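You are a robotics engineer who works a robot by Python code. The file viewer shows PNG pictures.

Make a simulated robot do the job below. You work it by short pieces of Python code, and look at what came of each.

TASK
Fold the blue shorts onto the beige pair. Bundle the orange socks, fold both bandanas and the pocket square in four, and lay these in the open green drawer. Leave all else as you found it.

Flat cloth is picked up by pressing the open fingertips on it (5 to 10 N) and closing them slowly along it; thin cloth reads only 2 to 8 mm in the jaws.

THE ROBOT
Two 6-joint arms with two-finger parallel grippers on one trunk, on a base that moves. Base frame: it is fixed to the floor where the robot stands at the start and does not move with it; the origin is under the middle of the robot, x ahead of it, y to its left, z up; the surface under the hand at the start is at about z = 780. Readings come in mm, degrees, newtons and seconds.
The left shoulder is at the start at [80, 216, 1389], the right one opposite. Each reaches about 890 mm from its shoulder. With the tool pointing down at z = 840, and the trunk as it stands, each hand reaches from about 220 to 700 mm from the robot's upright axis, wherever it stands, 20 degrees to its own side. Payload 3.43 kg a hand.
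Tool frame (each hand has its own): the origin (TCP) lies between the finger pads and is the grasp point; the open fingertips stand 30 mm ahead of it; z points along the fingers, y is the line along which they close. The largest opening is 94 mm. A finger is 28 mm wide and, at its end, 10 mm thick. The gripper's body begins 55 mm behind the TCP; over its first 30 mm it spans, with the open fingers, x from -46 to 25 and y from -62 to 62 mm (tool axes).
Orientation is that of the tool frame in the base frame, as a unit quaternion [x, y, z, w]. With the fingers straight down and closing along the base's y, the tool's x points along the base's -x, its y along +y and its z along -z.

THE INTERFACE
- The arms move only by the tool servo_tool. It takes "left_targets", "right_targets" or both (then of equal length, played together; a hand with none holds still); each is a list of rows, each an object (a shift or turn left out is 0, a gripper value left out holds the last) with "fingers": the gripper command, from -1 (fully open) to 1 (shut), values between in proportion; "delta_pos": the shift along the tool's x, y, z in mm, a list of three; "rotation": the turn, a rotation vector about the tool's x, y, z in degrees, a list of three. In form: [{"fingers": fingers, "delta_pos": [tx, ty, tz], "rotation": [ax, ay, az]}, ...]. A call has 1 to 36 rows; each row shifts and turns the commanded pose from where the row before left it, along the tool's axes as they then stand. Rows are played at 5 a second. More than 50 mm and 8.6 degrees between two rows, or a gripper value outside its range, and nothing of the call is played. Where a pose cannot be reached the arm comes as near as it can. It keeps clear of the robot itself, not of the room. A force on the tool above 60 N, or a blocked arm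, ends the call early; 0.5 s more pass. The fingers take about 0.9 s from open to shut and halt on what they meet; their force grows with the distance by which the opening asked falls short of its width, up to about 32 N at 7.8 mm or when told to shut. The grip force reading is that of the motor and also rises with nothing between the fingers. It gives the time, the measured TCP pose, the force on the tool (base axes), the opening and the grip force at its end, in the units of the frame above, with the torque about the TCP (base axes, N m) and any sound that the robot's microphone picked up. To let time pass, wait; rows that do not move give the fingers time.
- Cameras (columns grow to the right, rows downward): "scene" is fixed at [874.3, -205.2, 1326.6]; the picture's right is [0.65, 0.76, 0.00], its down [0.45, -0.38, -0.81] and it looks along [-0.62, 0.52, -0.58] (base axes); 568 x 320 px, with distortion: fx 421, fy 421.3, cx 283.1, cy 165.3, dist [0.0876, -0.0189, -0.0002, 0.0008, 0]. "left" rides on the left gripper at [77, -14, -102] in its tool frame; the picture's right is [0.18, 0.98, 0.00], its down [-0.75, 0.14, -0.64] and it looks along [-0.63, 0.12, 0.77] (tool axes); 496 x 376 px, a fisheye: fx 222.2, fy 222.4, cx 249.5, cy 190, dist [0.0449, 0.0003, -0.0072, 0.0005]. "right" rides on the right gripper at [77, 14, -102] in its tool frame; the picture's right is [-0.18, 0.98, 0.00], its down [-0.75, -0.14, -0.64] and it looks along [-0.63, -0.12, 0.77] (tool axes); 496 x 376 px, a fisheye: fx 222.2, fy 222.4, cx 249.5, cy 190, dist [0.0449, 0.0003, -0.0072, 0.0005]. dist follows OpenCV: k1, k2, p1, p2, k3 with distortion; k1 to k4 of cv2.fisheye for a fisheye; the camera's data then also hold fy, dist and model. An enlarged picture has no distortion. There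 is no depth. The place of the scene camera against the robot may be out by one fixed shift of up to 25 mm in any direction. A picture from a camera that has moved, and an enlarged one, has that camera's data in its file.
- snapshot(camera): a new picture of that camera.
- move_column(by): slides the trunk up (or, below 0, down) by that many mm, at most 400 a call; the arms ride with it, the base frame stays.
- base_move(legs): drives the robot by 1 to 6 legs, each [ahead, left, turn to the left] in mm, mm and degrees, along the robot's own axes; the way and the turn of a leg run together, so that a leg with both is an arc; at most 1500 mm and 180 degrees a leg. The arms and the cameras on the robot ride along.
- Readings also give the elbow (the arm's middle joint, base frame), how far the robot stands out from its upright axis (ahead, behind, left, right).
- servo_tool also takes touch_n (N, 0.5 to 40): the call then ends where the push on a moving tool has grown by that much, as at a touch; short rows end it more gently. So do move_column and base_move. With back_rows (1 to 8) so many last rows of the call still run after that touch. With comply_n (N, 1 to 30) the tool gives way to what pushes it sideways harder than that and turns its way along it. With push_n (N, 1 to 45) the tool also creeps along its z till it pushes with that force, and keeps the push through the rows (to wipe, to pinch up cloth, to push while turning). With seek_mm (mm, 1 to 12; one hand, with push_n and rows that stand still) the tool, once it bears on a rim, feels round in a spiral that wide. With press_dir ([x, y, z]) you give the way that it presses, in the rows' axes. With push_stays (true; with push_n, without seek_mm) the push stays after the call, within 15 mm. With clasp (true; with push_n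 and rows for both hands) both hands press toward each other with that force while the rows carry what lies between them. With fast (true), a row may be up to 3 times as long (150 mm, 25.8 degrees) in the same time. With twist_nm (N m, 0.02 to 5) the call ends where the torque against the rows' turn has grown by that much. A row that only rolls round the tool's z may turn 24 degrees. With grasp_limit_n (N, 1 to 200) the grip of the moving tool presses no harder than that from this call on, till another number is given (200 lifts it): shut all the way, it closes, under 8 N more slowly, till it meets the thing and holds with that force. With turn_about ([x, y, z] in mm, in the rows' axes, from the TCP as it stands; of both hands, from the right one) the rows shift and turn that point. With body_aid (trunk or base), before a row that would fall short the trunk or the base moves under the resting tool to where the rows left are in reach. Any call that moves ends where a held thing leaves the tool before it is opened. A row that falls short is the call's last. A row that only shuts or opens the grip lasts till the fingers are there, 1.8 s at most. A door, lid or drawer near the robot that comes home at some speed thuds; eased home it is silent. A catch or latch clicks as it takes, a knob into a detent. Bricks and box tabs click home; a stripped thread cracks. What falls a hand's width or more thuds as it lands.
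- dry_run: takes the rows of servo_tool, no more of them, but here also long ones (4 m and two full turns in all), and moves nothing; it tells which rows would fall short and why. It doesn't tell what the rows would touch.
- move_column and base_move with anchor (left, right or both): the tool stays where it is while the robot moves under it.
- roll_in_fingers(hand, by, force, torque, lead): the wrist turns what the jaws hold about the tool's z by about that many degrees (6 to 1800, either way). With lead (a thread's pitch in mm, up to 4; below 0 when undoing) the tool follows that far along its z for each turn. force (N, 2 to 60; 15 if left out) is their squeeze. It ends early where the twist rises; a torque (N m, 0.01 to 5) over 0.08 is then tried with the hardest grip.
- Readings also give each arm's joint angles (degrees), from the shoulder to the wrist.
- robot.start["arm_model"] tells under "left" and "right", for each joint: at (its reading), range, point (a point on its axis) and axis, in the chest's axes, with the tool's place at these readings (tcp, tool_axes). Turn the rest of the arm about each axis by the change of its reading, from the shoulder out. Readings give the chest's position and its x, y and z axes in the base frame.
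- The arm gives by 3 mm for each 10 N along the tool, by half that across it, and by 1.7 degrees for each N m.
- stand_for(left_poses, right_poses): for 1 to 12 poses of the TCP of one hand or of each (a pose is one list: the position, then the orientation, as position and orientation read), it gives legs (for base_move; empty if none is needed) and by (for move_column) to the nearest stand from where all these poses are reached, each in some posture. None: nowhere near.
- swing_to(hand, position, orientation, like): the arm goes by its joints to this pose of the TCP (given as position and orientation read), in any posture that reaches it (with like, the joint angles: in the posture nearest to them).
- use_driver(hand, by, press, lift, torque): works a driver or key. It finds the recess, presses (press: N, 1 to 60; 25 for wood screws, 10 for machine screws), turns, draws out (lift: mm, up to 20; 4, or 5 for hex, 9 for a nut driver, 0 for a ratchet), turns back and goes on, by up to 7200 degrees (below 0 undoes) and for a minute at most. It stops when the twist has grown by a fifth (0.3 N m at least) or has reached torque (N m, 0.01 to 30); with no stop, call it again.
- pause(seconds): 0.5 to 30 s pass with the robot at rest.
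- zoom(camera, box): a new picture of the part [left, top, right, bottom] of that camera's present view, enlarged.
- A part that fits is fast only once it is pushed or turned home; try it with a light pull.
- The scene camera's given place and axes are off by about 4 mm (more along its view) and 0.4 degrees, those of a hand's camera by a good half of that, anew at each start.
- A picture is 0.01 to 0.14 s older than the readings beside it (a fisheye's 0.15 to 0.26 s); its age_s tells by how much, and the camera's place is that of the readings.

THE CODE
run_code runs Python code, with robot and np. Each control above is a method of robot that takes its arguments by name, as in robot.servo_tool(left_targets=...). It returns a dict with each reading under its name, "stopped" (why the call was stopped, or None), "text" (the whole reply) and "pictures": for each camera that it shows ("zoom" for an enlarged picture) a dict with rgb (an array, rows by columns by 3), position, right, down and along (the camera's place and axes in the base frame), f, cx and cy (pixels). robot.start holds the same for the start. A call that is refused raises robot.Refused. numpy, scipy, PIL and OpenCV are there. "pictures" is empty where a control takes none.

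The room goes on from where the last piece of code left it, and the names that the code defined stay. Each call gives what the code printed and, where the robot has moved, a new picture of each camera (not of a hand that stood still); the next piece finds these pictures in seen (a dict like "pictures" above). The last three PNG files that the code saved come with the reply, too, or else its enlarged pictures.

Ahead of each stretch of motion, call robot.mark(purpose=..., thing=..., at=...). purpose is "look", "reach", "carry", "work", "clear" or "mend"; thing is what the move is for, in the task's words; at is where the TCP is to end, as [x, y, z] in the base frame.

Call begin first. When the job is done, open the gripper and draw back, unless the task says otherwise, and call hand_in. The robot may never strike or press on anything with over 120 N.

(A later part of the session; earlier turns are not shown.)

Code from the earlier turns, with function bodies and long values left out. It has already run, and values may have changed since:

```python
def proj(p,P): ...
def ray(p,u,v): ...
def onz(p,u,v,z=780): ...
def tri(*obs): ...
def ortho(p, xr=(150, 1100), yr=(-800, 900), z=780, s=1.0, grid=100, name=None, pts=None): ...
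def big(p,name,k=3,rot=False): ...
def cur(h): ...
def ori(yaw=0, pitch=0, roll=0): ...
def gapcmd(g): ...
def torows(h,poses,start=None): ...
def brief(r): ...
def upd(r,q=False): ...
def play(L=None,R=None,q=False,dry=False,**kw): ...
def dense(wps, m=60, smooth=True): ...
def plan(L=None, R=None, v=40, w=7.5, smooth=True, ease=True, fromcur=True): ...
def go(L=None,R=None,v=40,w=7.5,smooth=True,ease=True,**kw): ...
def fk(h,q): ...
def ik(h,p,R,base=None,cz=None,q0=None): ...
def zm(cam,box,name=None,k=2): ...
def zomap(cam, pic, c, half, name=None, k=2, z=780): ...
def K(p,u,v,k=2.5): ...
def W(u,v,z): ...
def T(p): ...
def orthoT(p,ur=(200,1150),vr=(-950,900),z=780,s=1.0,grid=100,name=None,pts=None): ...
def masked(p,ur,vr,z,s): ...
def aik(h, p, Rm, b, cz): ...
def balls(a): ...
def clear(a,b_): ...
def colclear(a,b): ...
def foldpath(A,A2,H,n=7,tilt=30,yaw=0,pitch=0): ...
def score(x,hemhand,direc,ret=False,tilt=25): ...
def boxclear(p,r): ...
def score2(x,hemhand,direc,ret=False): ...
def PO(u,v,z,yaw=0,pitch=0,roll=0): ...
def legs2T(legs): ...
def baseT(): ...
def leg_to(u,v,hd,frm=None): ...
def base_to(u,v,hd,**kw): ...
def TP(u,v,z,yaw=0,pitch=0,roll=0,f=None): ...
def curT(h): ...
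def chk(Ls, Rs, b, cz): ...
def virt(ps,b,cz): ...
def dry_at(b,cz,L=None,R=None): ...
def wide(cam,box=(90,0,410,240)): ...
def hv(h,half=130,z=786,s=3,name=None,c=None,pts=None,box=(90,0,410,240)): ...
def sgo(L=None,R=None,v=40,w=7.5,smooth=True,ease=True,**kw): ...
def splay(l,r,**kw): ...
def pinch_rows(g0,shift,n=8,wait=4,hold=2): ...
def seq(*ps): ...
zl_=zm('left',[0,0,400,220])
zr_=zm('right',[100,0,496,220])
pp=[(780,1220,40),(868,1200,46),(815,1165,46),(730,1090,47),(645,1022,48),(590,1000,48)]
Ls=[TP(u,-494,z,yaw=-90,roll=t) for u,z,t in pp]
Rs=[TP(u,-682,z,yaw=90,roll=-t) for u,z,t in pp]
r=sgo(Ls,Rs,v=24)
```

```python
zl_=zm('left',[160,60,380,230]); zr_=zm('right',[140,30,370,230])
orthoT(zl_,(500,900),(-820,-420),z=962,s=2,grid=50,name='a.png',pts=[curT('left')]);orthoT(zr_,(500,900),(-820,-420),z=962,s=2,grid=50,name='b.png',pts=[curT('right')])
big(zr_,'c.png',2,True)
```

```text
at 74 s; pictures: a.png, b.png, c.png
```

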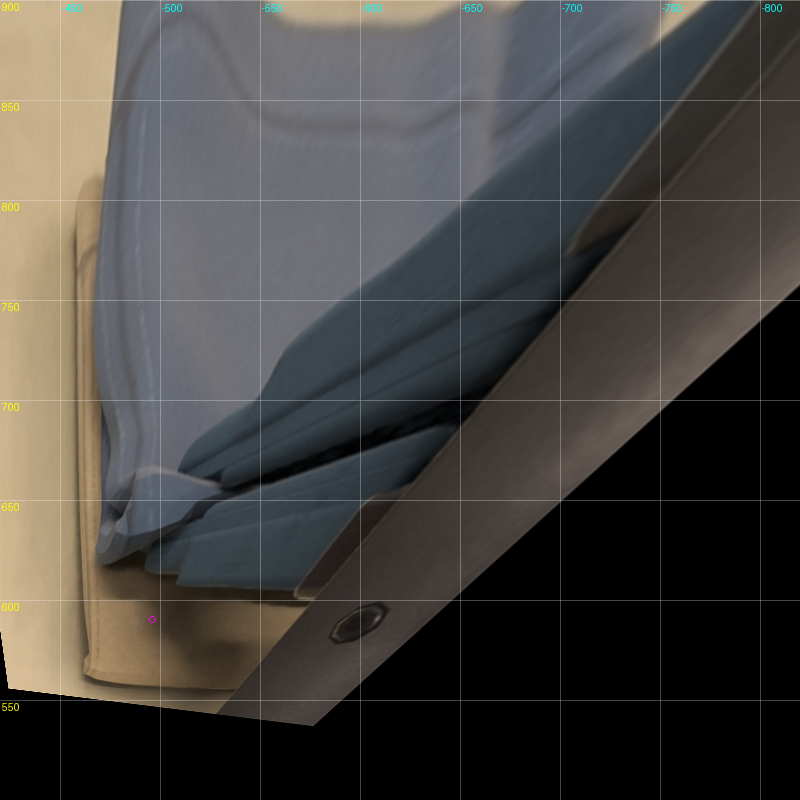

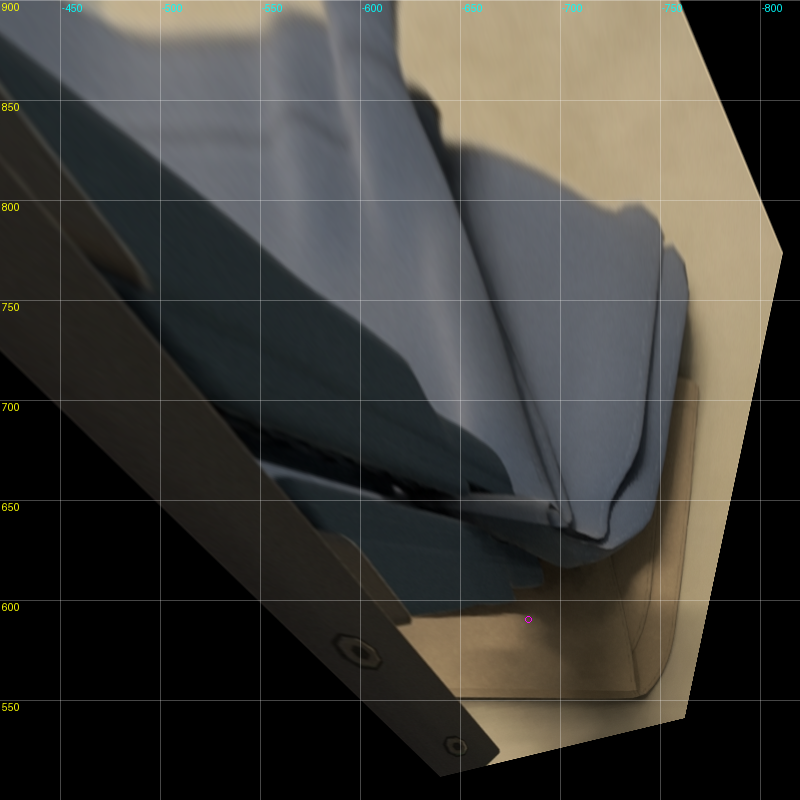

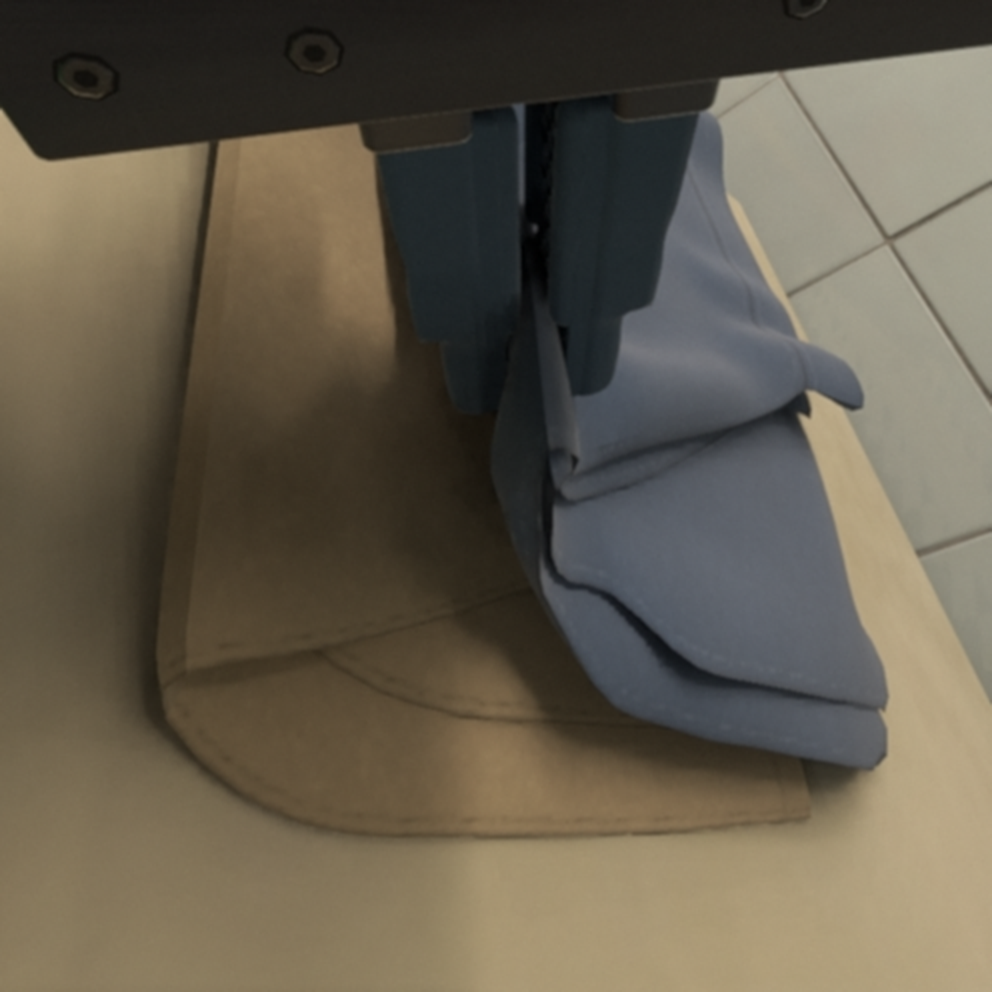

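```python
zm('right',[145,35,225,115],'a.png',2); zm('left',[290,75,370,155],'b.png',2)
```

```text
at 74 s; pictures: a.png, b.png
```

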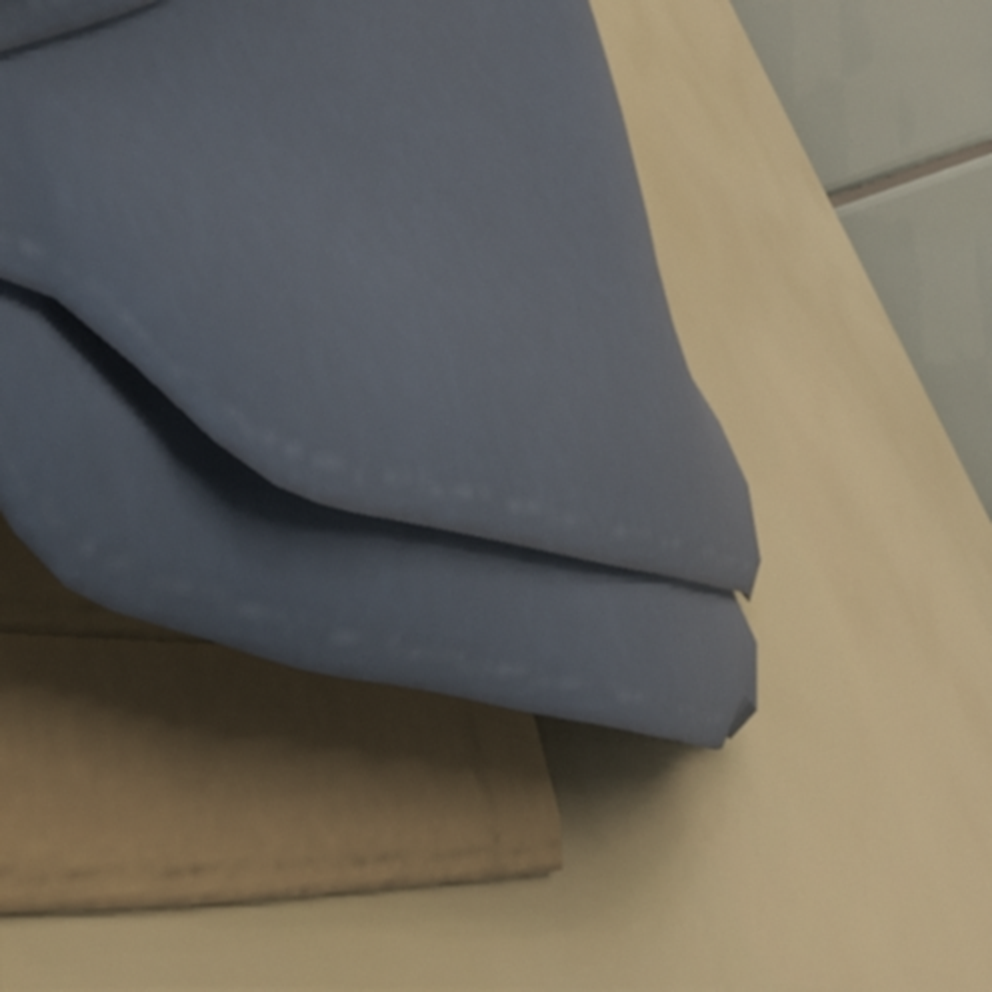

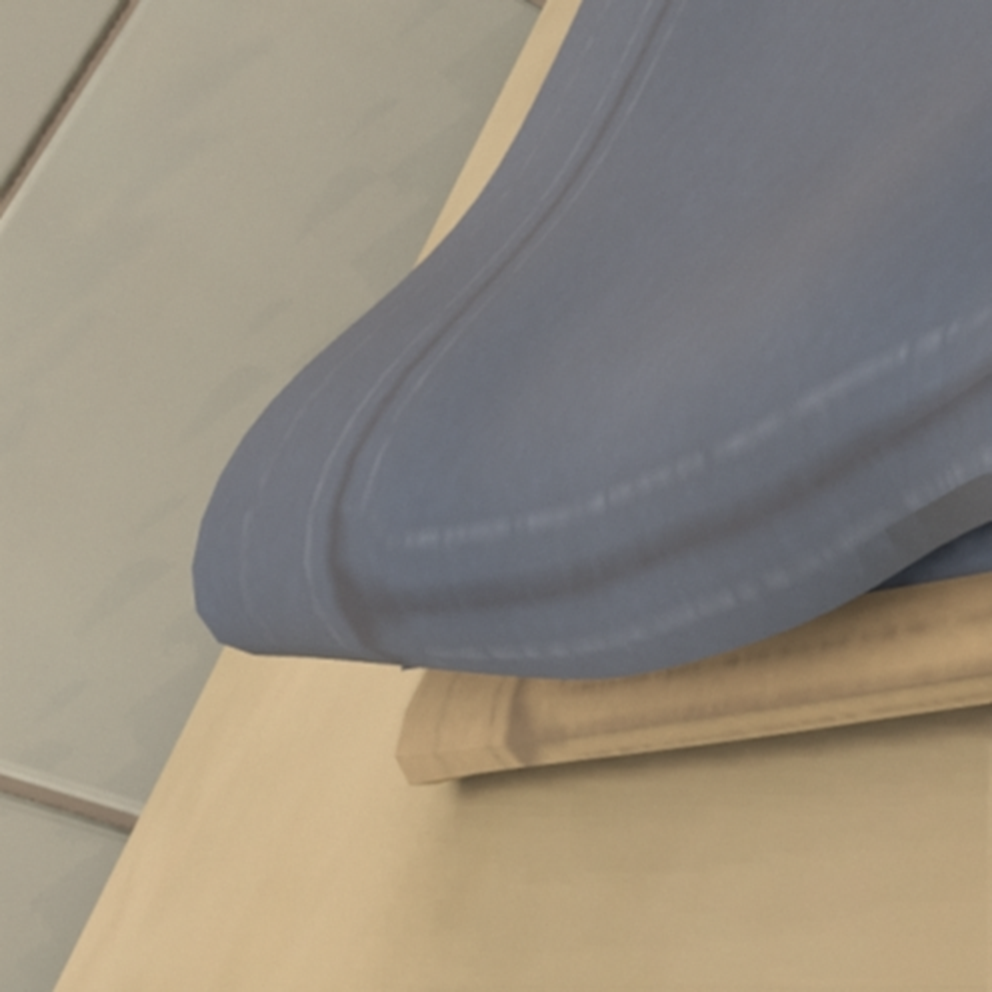

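```python
robot.mark(purpose='carry',thing='blue shorts',at=[float(x) for x in W(552,-684,997)])
r=sgo([TP(552,-495,997,yaw=-90,roll=48)],[TP(552,-684,997,yaw=90,roll=-48)],v=14)
zm('right',[140,20,300,180],'a.png',2); zm('left',[220,50,380,210],'b.png',2)
```

```text
t=75.2 stopped=None
 left: p=[619.1, -408.1, 997.3] q=[0.596, 0.69, 0.31, 0.268] F=[3.9, -0.6, -0.4] gap=7.0 gf=22.9 j=[-21.7, -1.4, 0.0, 97.0, -20.9, -51.2, -61.6]
 right: p=[646.9, -595.0, 997.7] q=[0.692, -0.596, 0.265, -0.31] F=[3.6, 2.6, 0.3] gap=9.2 gf=29.3 j=[-19.2, -2.1, 0.0, 97.8, -17.9, -50.5, -65.5]
 base=[79.4, -576.6, 8.1] chest=[81.3, -574.4, 1503.2]
 left joints allow a turn about the tool's z of: [110.0, -230.0] | right joints allow a turn about the tool's z of: [230.0, -100.0]
at 75 s; pictures: scene, right, left, a.png, b.png
```

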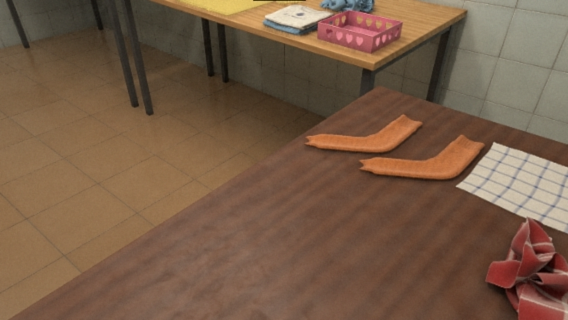

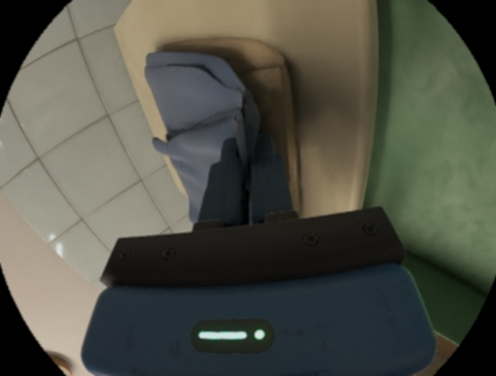

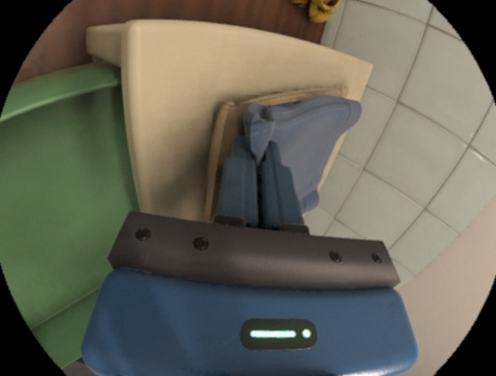

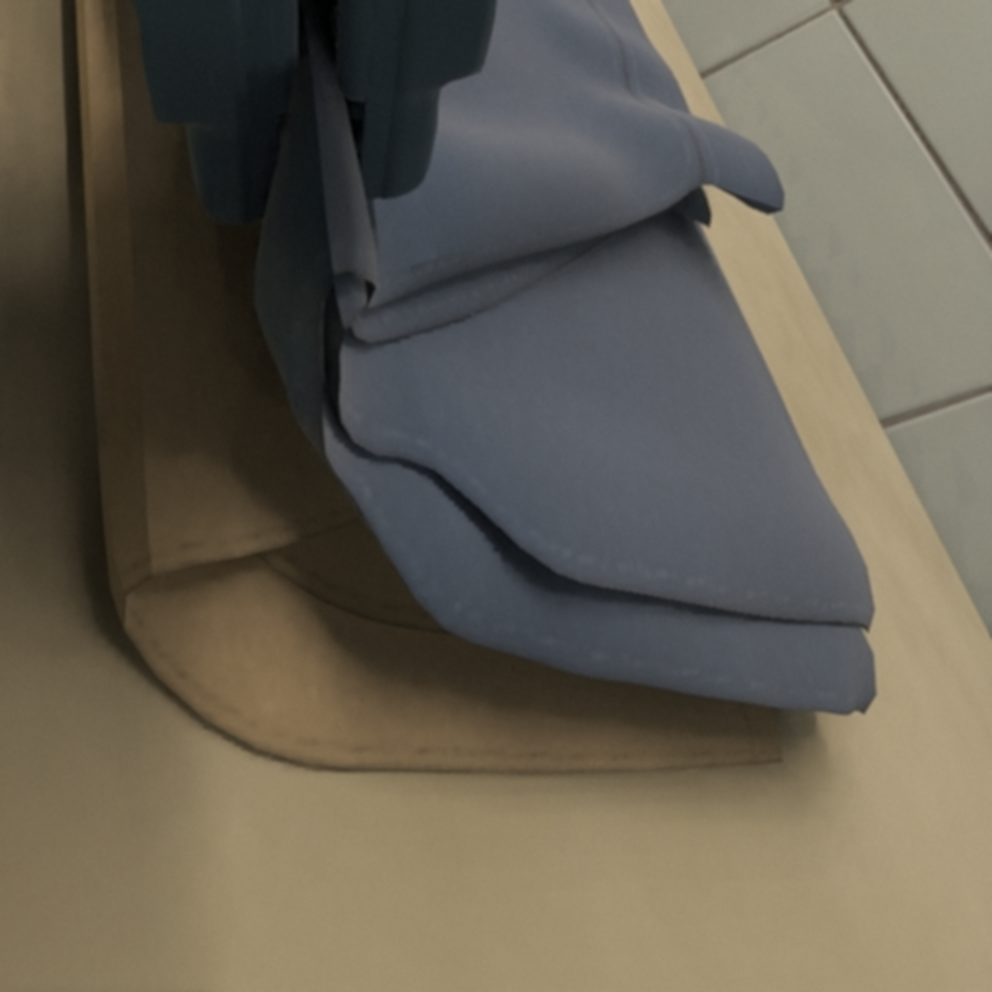

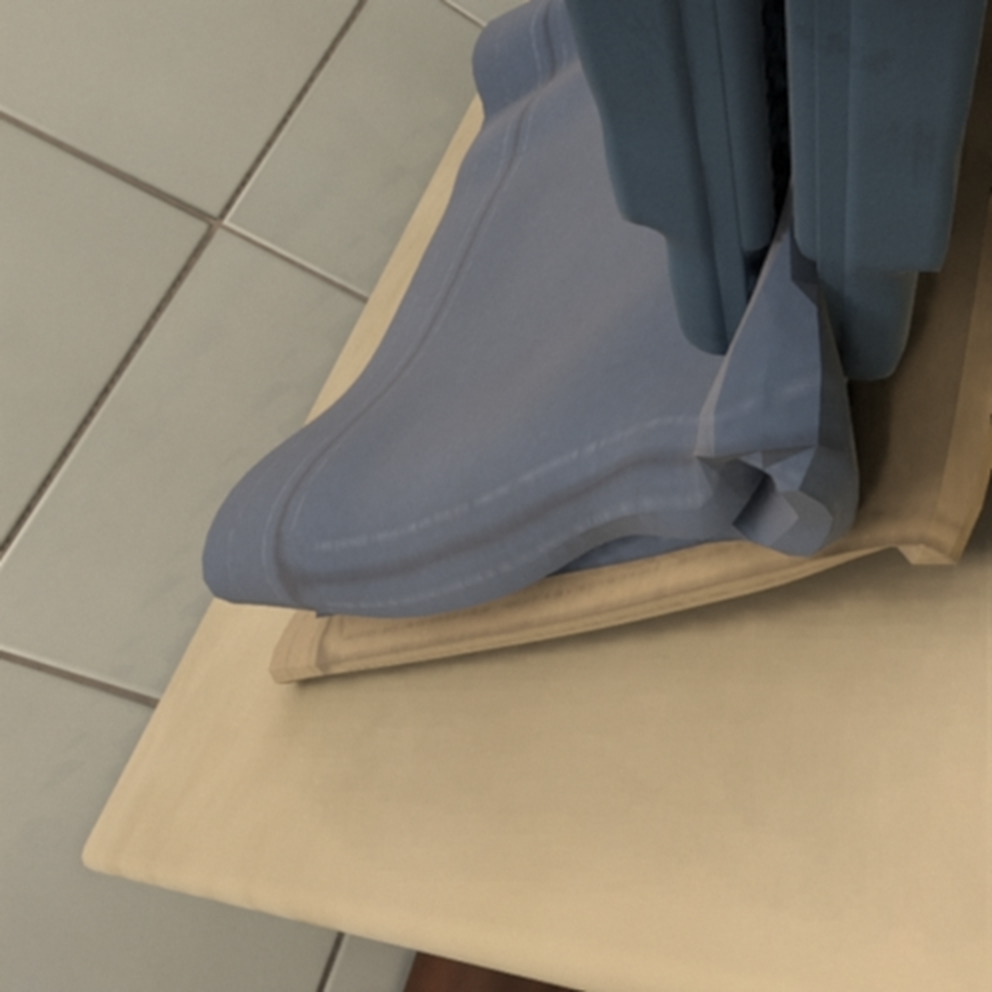

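```python
robot.mark(purpose='clear',thing='blue shorts',at=[float(x) for x in W(480,-720,1110)])
g=gapcmd(32)
pp=[(556,1001,g),(559,1005,g),(559,1005,g)]
splay([TP(u,-495,z,yaw=-90,roll=48,f=f) for u,z,f in pp],[TP(u,-684,z,yaw=90,roll=-48,f=f) for u,z,f in pp],q=True)
Ls=[TP(515,-495,1020,yaw=-90,roll=48),TP(490,-485,1060,yaw=-70,roll=35,pitch=5),TP(480,-440,1110,yaw=-15,pitch=14,f=gapcmd(90))]
Rs=[TP(515,-684,1020,yaw=90,roll=-48),TP(490,-695,1060,yaw=70,roll=-35,pitch=5),TP(480,-740,1110,yaw=15,pitch=14,f=gapcmd(90))]
r=sgo(Ls,Rs,v=30)
zl_=zm('left',[100,40,400,230]); zr_=zm('right',[100,40,400,230])
orthoT(zl_,(480,900),(-840,-400),z=970,s=2,grid=50,name='a.png');orthoT(zr_,(480,900),(-840,-400),z=970,s=2,grid=50,name='b.png')
```

```text
t=79.9 stopped=None
 left: p=[539.8, -364.1, 1110.1] q=[0.057, 0.991, -0.007, 0.12] F=[1.5, -0.6, -1.7] gap=89.9 gf=0.0 j=[-9.6, 7.7, 0.0, 119.0, 1.3, -113.0, -4.5]
 right: p=[584.2, -660.8, 1109.5] q=[-0.204, 0.971, 0.024, 0.12] F=[1.0, 0.0, 1.3] gap=89.6 gf=0.0 j=[-7.2, 7.4, 0.0, 119.2, 2.1, -112.7, -7.3]
 base=[79.4, -576.6, 8.1] chest=[81.0, -574.4, 1503.2]
 left joints allow a turn about the tool's z of: [160.0, -170.0] | right joints allow a turn about the tool's z of: [180.0, -160.0]
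at 80 s; pictures: scene, right, left, a.png, b.png
```

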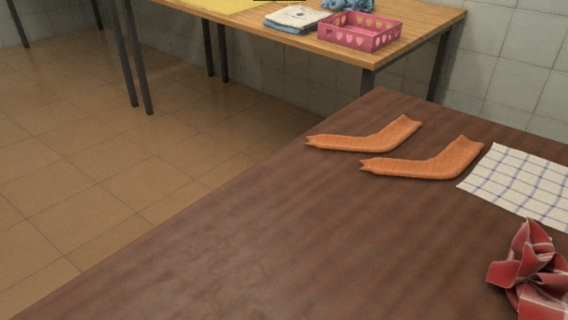

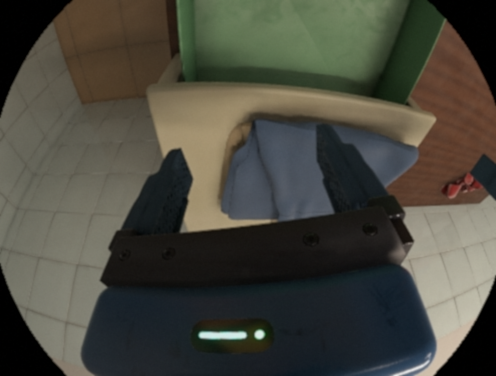

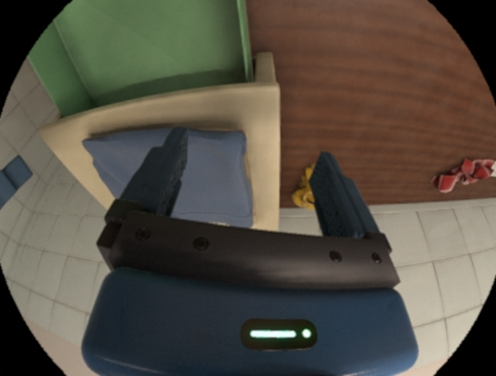

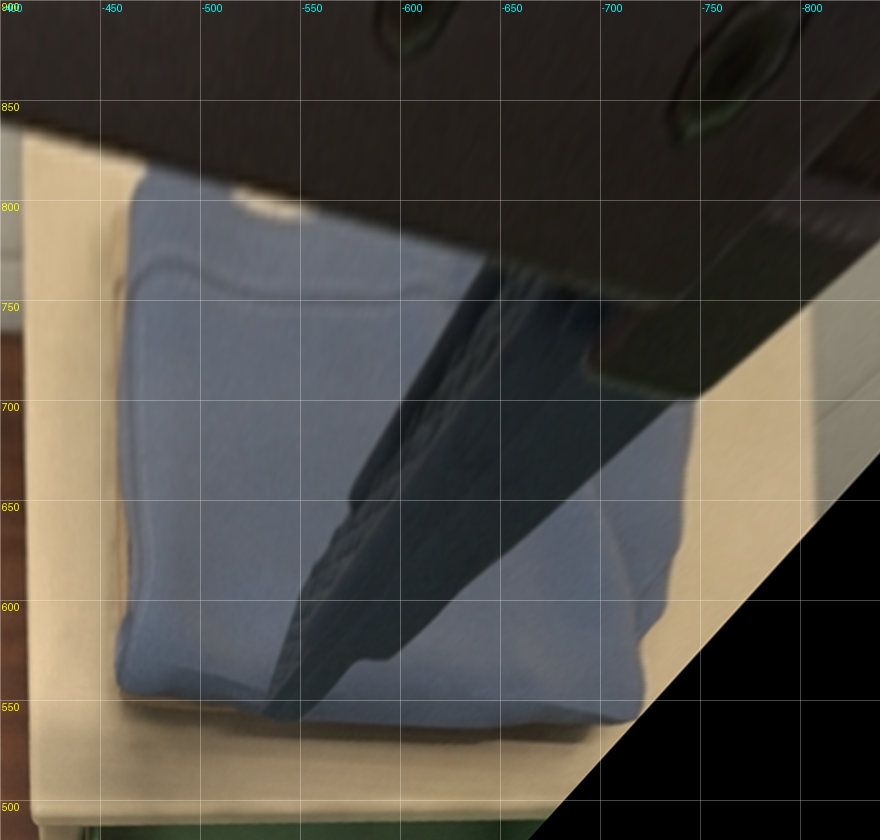

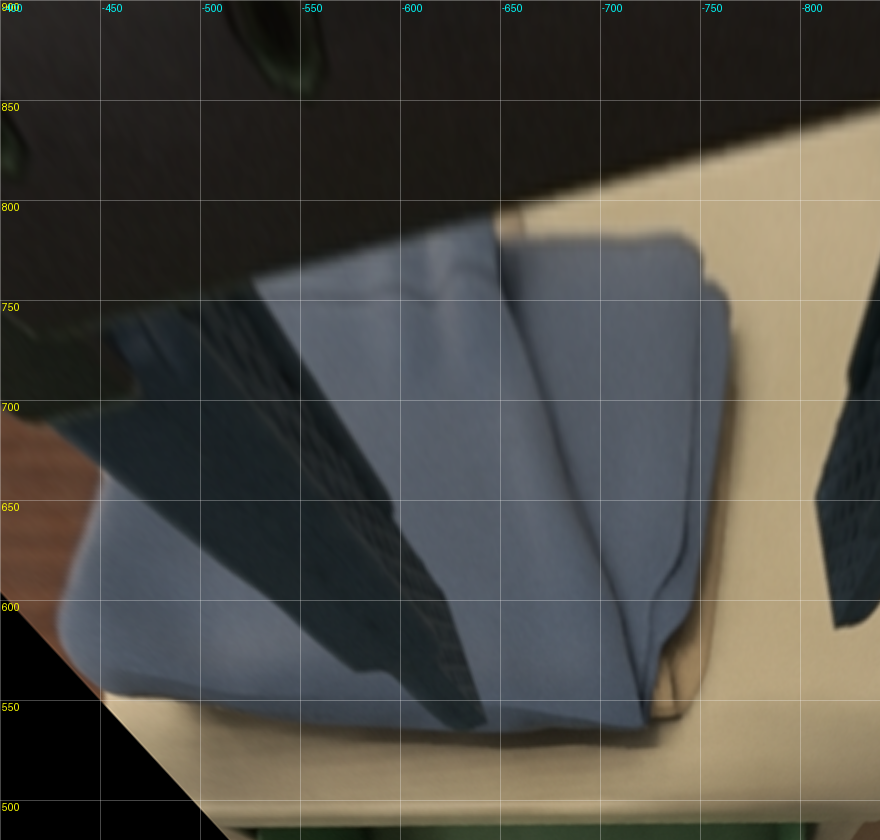

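```python
robot.mark(purpose='reach',thing='orange socks',at=[float(x) for x in W(605,580,860)])
r=base_to(20,440,0)
upd(robot.move_column(by=-120),q=True); print(curT('left'),curT('right'))
zl_=zm('left',[60,0,440,220]); zs=zm('scene',[290,90,568,250])
orthoT(zl_,(280,900),(250,750),z=785,s=1.8,grid=50,name='a.png');orthoT(zs,(280,900),(250,750),z=785,s=1.8,grid=50,name='b.png')
```

```text
t=86.2 stopped=None
 left: p=[396.9, 683.4, 1110.6] q=[0.046, 0.992, -0.005, 0.12] F=[1.3, -0.7, 1.3] gap=89.9 gf=0.0 j=[-9.7, 7.8, 0.0, 119.0, 1.3, -113.0, -4.6]
 right: p=[447.9, 387.6, 1109.0] q=[-0.216, 0.969, 0.026, 0.12] F=[1.1, 0.1, 2.3] gap=89.6 gf=0.0 j=[-7.2, 7.4, 0.0, 119.2, 2.0, -112.6, -7.4]
 base=[-56.9, 462.8, 9.4] chest=[-56.9, 462.1, 1503.2]
baseT [ 12.1 466.1   0.9]
[493.5 618.8 990.8] [500.2 318.5 990.1]
at 88 s; pictures: scene, right, left, a.png, b.png
```

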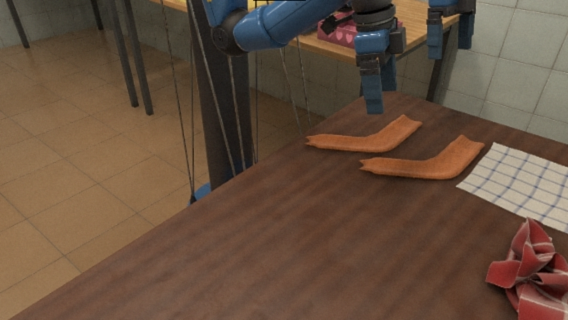

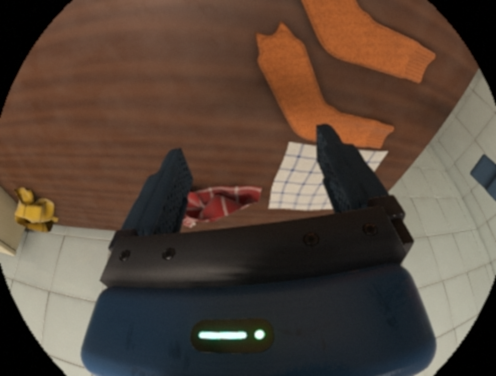

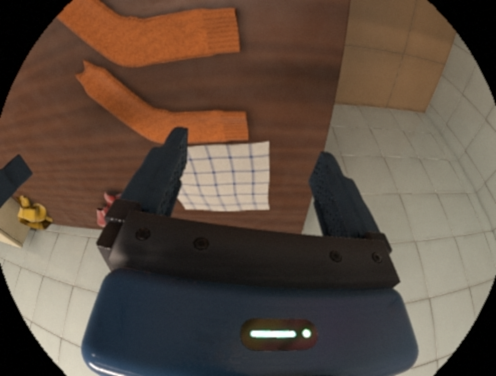

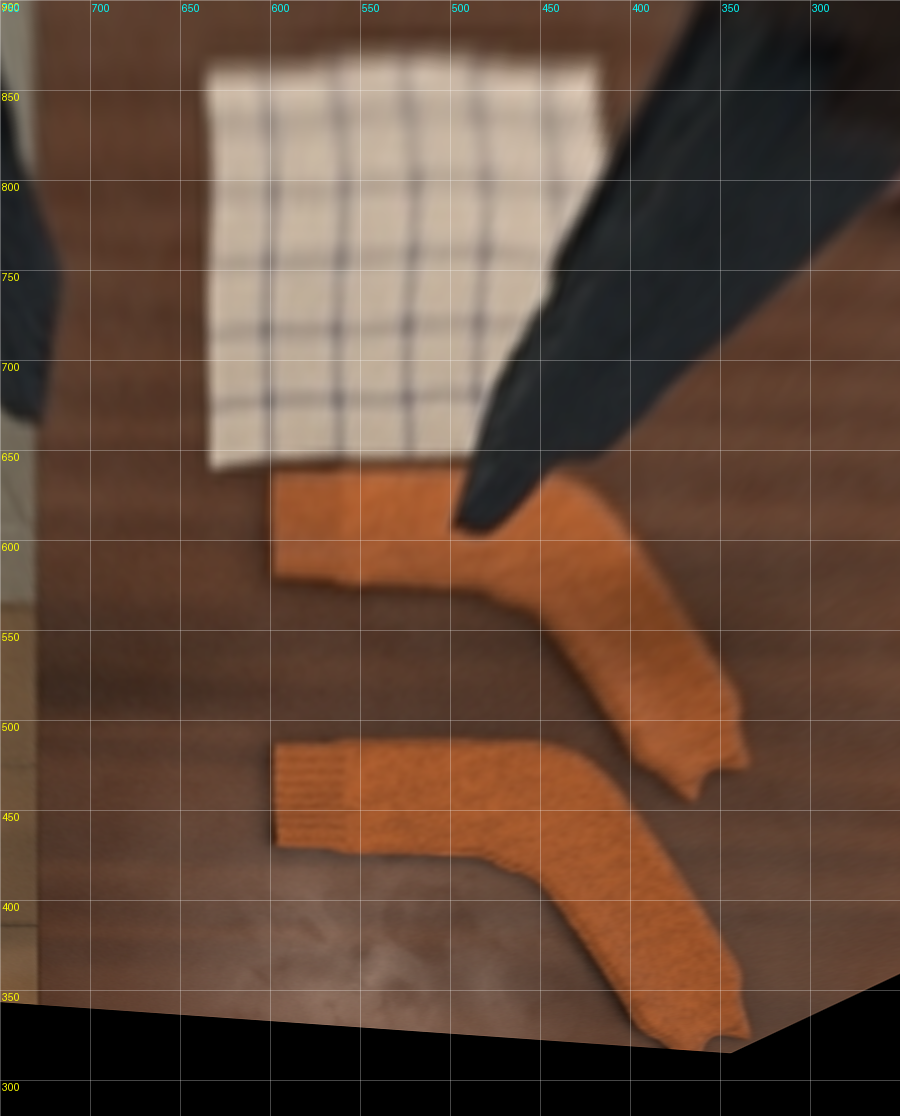

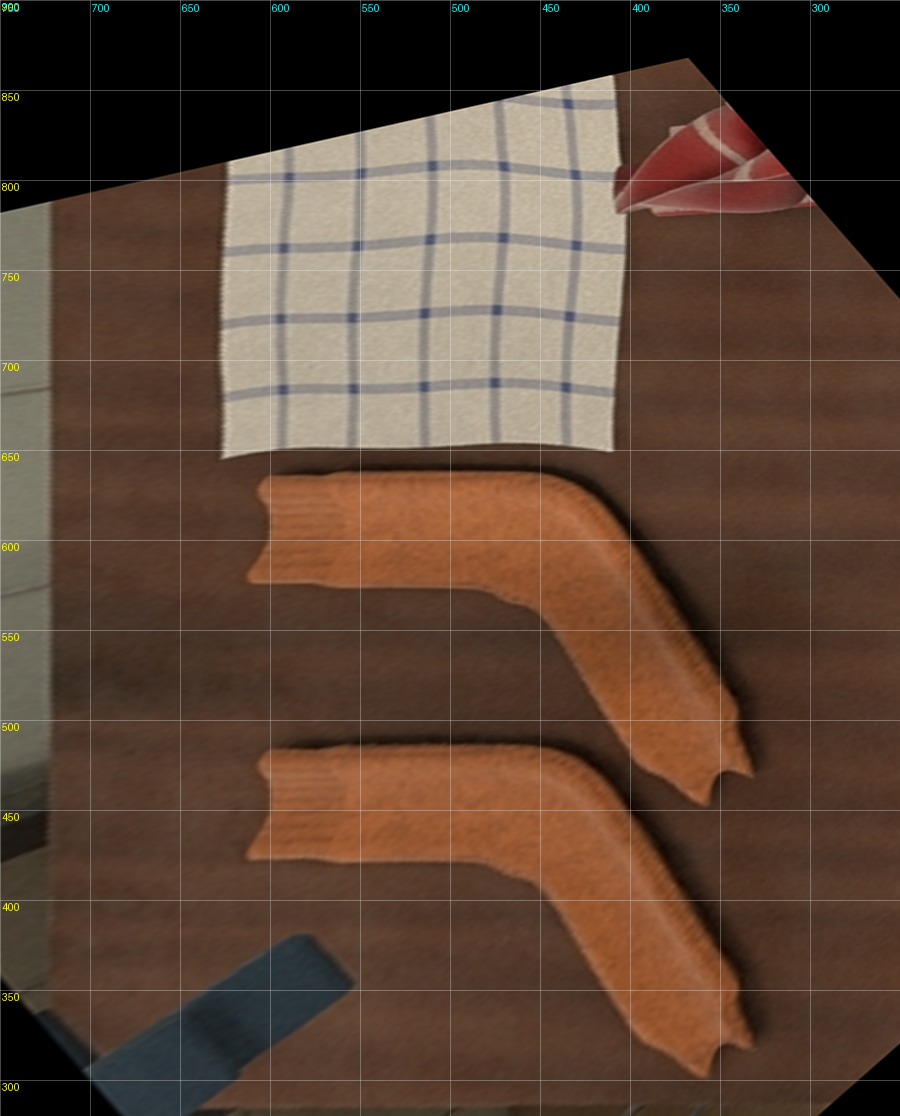

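```python
robot.mark(purpose='reach',thing='orange socks',at=[float(x) for x in W(607,572,814)])
g=gapcmd(44)
Ls=[TP(590,580,880,yaw=-70,roll=3,f=g),TP(607,572,845,yaw=-90),TP(607,572,820,yaw=-90)];Rs=[TP(500,362,880,yaw=30,pitch=3,f=g),TP(500,372,845,yaw=33),TP(500,372,820,yaw=33)]
r=sgo(Ls,Rs,v=30,q=True)
r=upd(robot.servo_tool(left_targets=pinch_rows(44,0,n=6,wait=7),right_targets=pinch_rows(44,0,n=6,wait=7),push_n=7))
print(curT('left'),curT('right'))
zm('scene',[290,90,520,220],'a.png',2)
```

```text
t=96.9 stopped=None
 left: p=[515.9, 655.0, 812.3] q=[0.653, 0.757, 0.001, 0.001] F=[0.2, -0.1, 9.3] gap=3.8 gf=27.8 j=[-13.2, 31.6, 0.0, 51.1, 0.0, -82.5, -77.9]
 right: p=[439.2, 442.0, 812.1] q=[-0.353, 0.936, -0.001, 0.002] F=[0.4, -0.3, 6.1] gap=3.8 gf=32.6 j=[-15.4, 10.5, 0.0, 83.1, -0.1, -93.4, -16.3]
 base=[-56.9, 463.1, 9.4] chest=[-58.6, 463.3, 1383.5]
 left joints allow a turn about the tool's z of: [90.0, -250.0] | right joints allow a turn about the tool's z of: [180.0, -150.0]
[607.  571.6 812.3] [499.7 372.2 812.1]
at 97 s; pictures: scene, right, left, a.png
```

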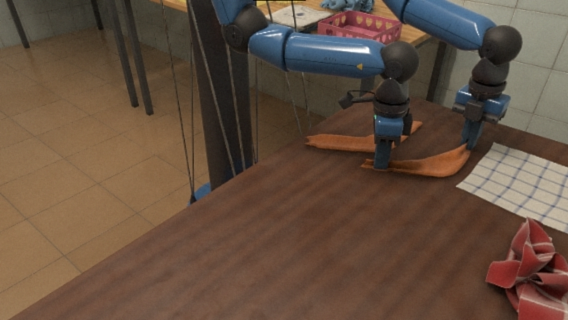

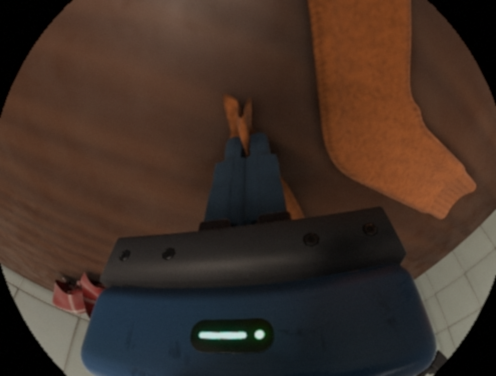

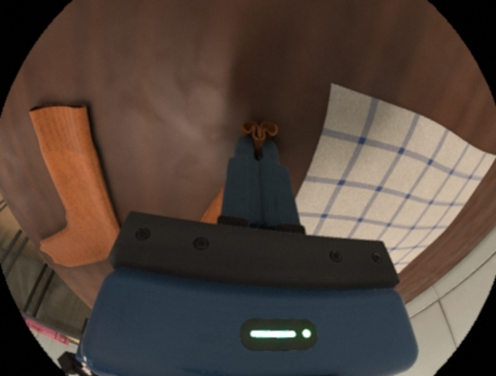

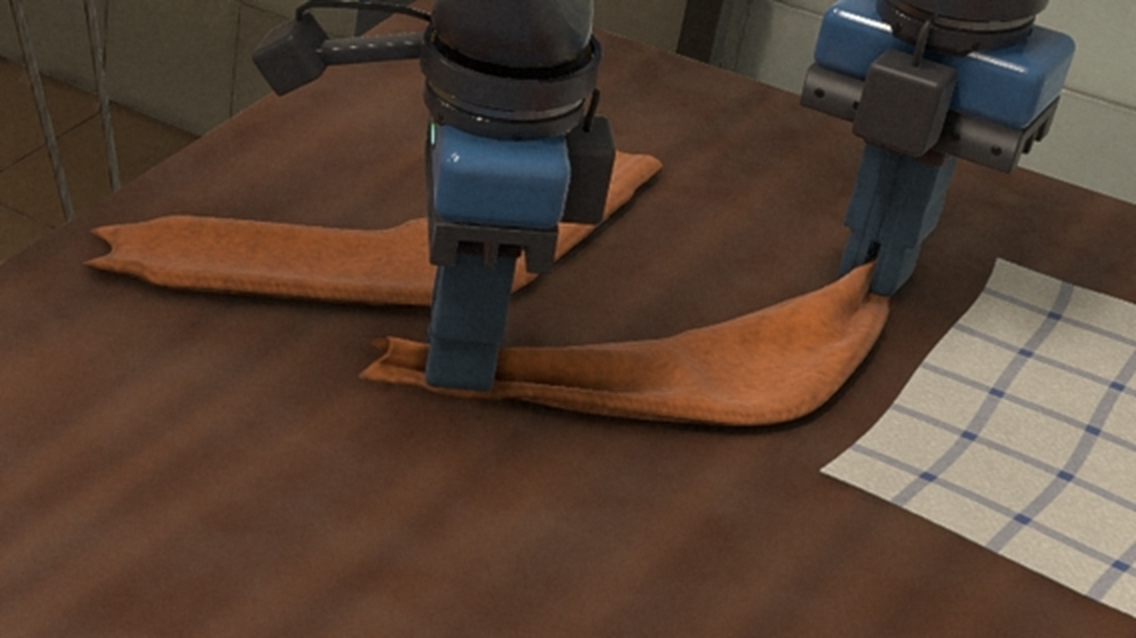

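```python
robot.mark(purpose='carry',thing='orange socks',at=[float(x) for x in W(505,560,885)])
pp=[(-5,0,860),(-50,-8,900),(-100,-15,888)]
Ls=[TP(607+a,572+b,z,yaw=-90) for a,b,z in pp];Rs=[TP(500+a,372+b,z,yaw=33) for a,b,z in pp]
r=sgo(Ls,Rs,v=25); print(curT('left'),curT('right'))
zm('scene',[280,70,510,200],'a.png',2)
```

```text
t=99.1 stopped=None
 left: p=[419.3, 625.6, 885.1] q=[0.653, 0.758, -0.002, -0.002] F=[0.8, -0.4, 0.3] gap=3.8 gf=27.0 j=[-17.9, 13.9, 0.0, 91.7, 0.1, -105.9, -73.2]
 right: p=[343.4, 411.6, 886.0] q=[-0.357, 0.934, 0.001, -0.003] F=[0.8, -0.1, 1.5] gap=3.8 gf=32.2 j=[-17.6, -4.1, 0.0, 113.7, 0.3, -110.0, -14.6]
 base=[-56.9, 463.1, 9.4] chest=[-56.9, 463.7, 1383.5]
 left joints allow a turn about the tool's z of: [90.0, -240.0] | right joints allow a turn about the tool's z of: [180.0, -150.0]
[507.2 556.8 885.1] [400.5 356.3 886. ]
at 99 s; pictures: scene, right, left, a.png
```

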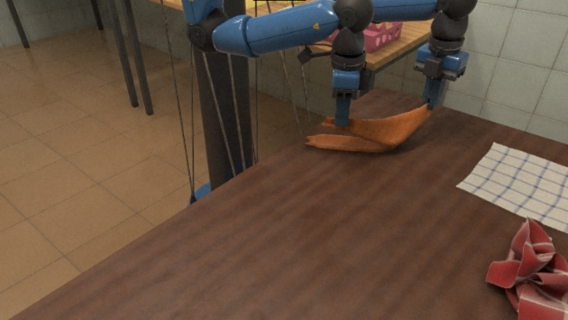

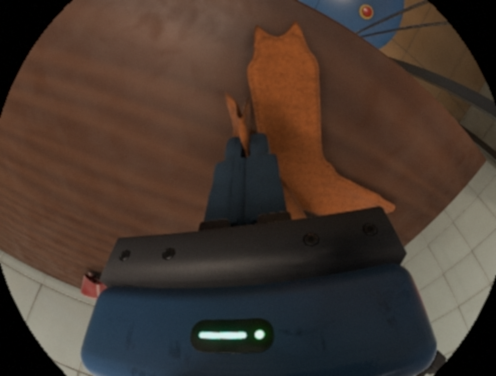

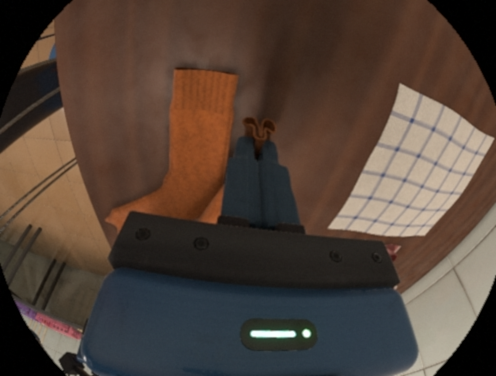

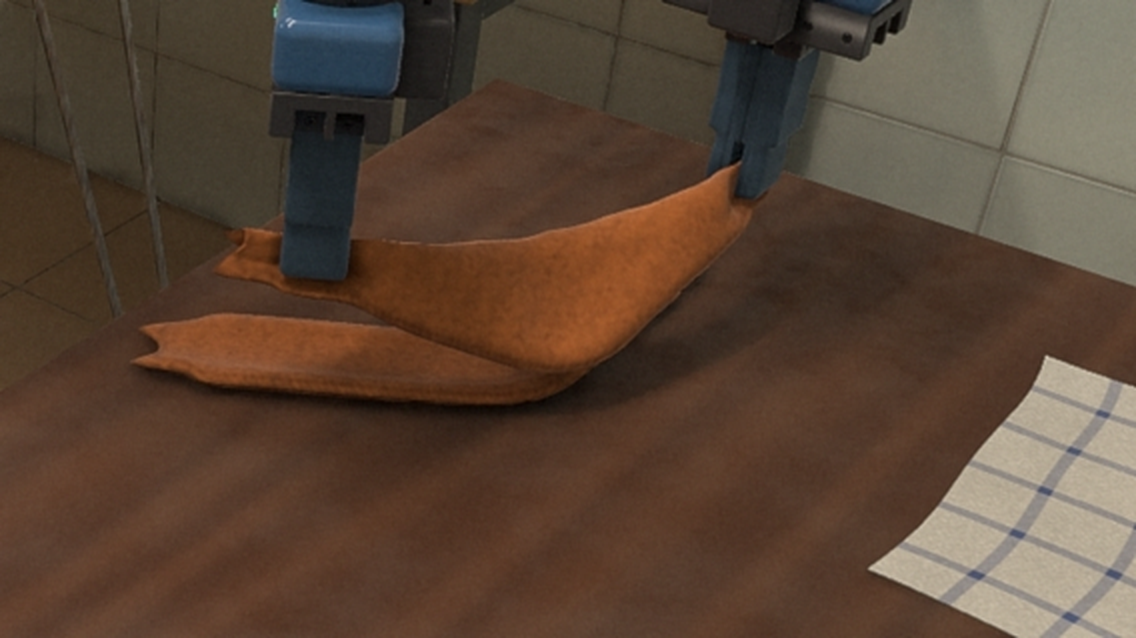

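```python
robot.mark(purpose='carry',thing='orange socks',at=[float(x) for x in W(456,572,826)])
pp=[(-135,-5,850),(-151,0,826)]
r=sgo([TP(607+a,572+b,z,yaw=-90) for a,b,z in pp],[TP(500+a,372+b,z,yaw=33) for a,b,z in pp],v=18,q=True)
robot.mark(purpose='clear',thing='orange socks',at=[float(x) for x in W(480,600,900)])
pp=[(826,20),(826,40),(826,56),(828,56)]
splay([TP(456,572,z,yaw=-90,f=gapcmd(g)) for z,g in pp],[TP(349,372,z,yaw=33,f=gapcmd(g)) for z,g in pp],q=True)
r=sgo([TP(458,574,865,yaw=-90),TP(470,610,900,yaw=-85,roll=8)],[TP(352,372,865,yaw=33,pitch=2),TP(400,385,900,yaw=40,pitch=8)],v=30)
zs=zm('scene',[280,70,470,190],'a.png',2); orthoT(zs,(280,560),(280,660),z=792,s=2.5,grid=50,name='b.png')
```

```text
t=104.9 stopped=None
 left: p=[373.9, 673.1, 900.5] q=[0.619, 0.782, 0.057, 0.044] F=[1.2, -1.1, -1.3] gap=55.6 gf=0.0 j=[-13.2, 2.3, 0.0, 109.0, -2.5, -103.4, -73.8]
 right: p=[337.9, 439.8, 900.3] q=[-0.41, 0.909, 0.03, 0.067] F=[-0.1, -1.1, 0.1] gap=55.9 gf=0.0 j=[-20.9, -6.7, 0.0, 118.6, 2.6, -103.9, -17.3]
 base=[-56.9, 463.1, 9.4] chest=[-57.6, 463.4, 1383.5]
 left joints allow a turn about the tool's z of: [90.0, -240.0] | right joints allow a turn about the tool's z of: [190.0, -150.0]
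at 105 s; pictures: scene, right, left, a.png, b.png
```

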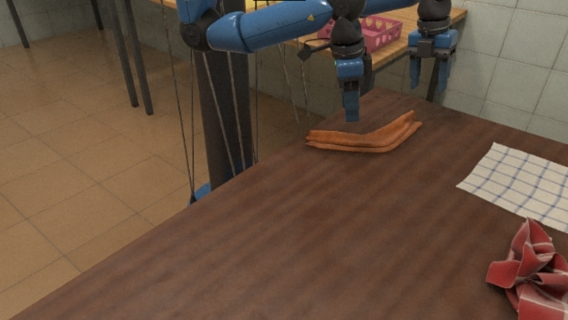

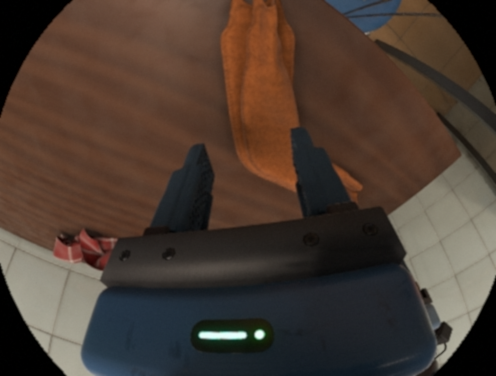

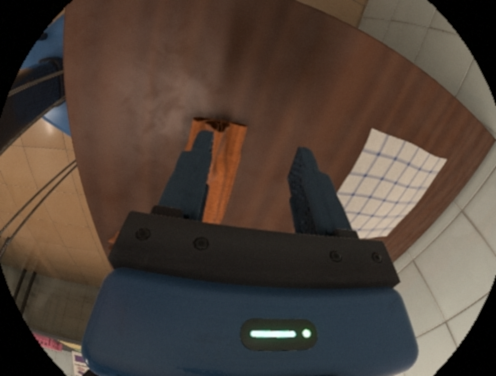

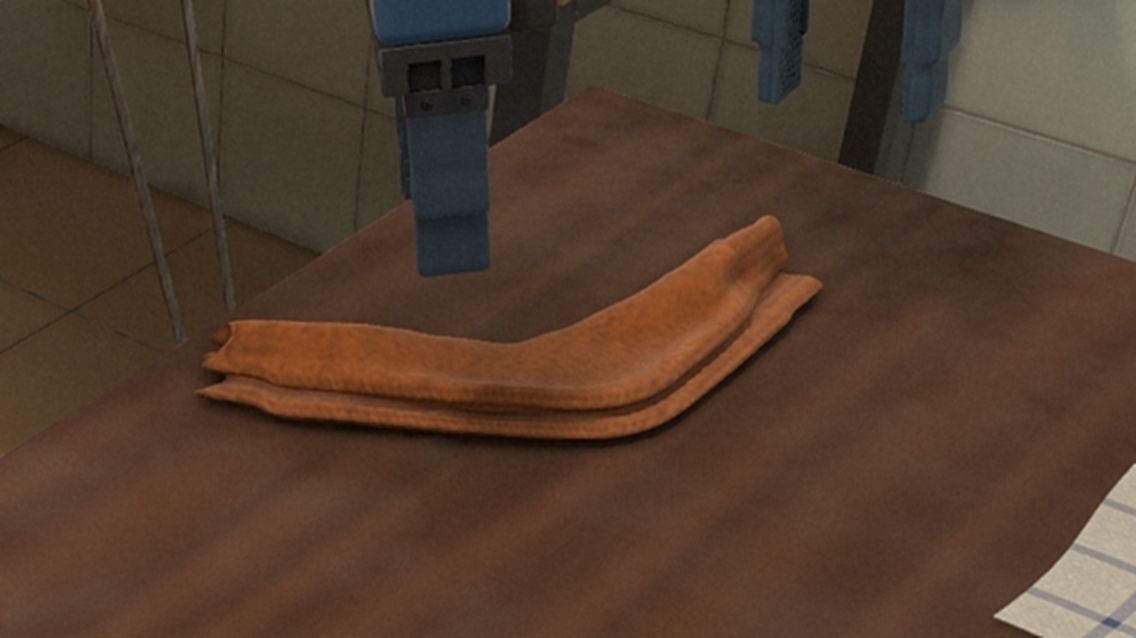

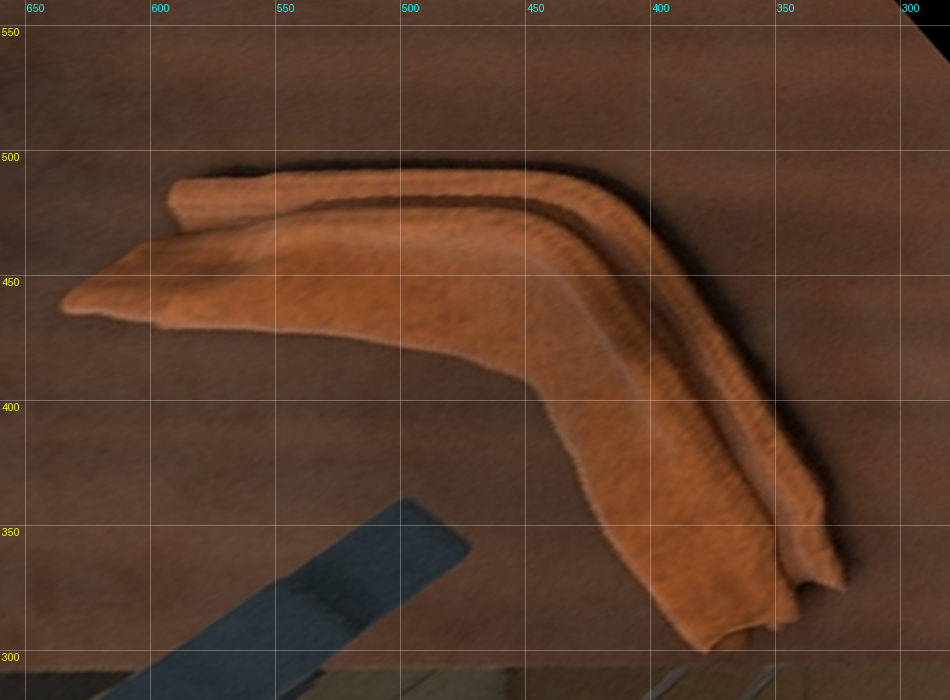

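```python
robot.mark(purpose='reach',thing='orange socks',at=[float(x) for x in W(448,440,816)])
Ls=[TP(490,660,915,yaw=-50,roll=4,pitch=6),TP(500,690,925,yaw=-30,pitch=10),TP(500,690,925,yaw=-30,pitch=10)]
Rs=[TP(440,425,880,yaw=-10,pitch=3,f=gapcmd(76)),TP(448,440,850,yaw=-29),TP(448,440,823,yaw=-29)]
r=sgo(Ls,Rs,v=30,q=True)
r=upd(robot.servo_tool(right_targets=pinch_rows(76,0,n=10,wait=7),push_n=8)); print(curT('right'))
zs=zm('scene',[280,70,470,190],'a.png',2); zm('right',[150,50,350,220],'b.png',1.6)
```

```text
t=114.1 stopped=None
 left: p=[391.8, 755.6, 924.7] q=[0.183, 0.979, -0.017, 0.084] F=[0.9, -2.8, 0.4] gap=55.6 gf=0.1 j=[2.5, 6.6, 0.0, 108.0, 5.8, -106.5, -31.2]
 right: p=[379.2, 501.8, 813.9] q=[0.179, 0.984, 0.0, -0.003] F=[-0.3, -0.2, 7.8] gap=8.1 gf=29.8 j=[-26.7, 7.2, 0.0, 87.7, 0.3, -95.1, 56.8]
 base=[-56.9, 463.1, 9.4] chest=[-58.1, 463.5, 1383.5]
 right joints allow a turn about the tool's z of: [110.0, -230.0]
[449.2 440.2 813.9]
at 114 s; pictures: scene, right, left, a.png, b.png
```

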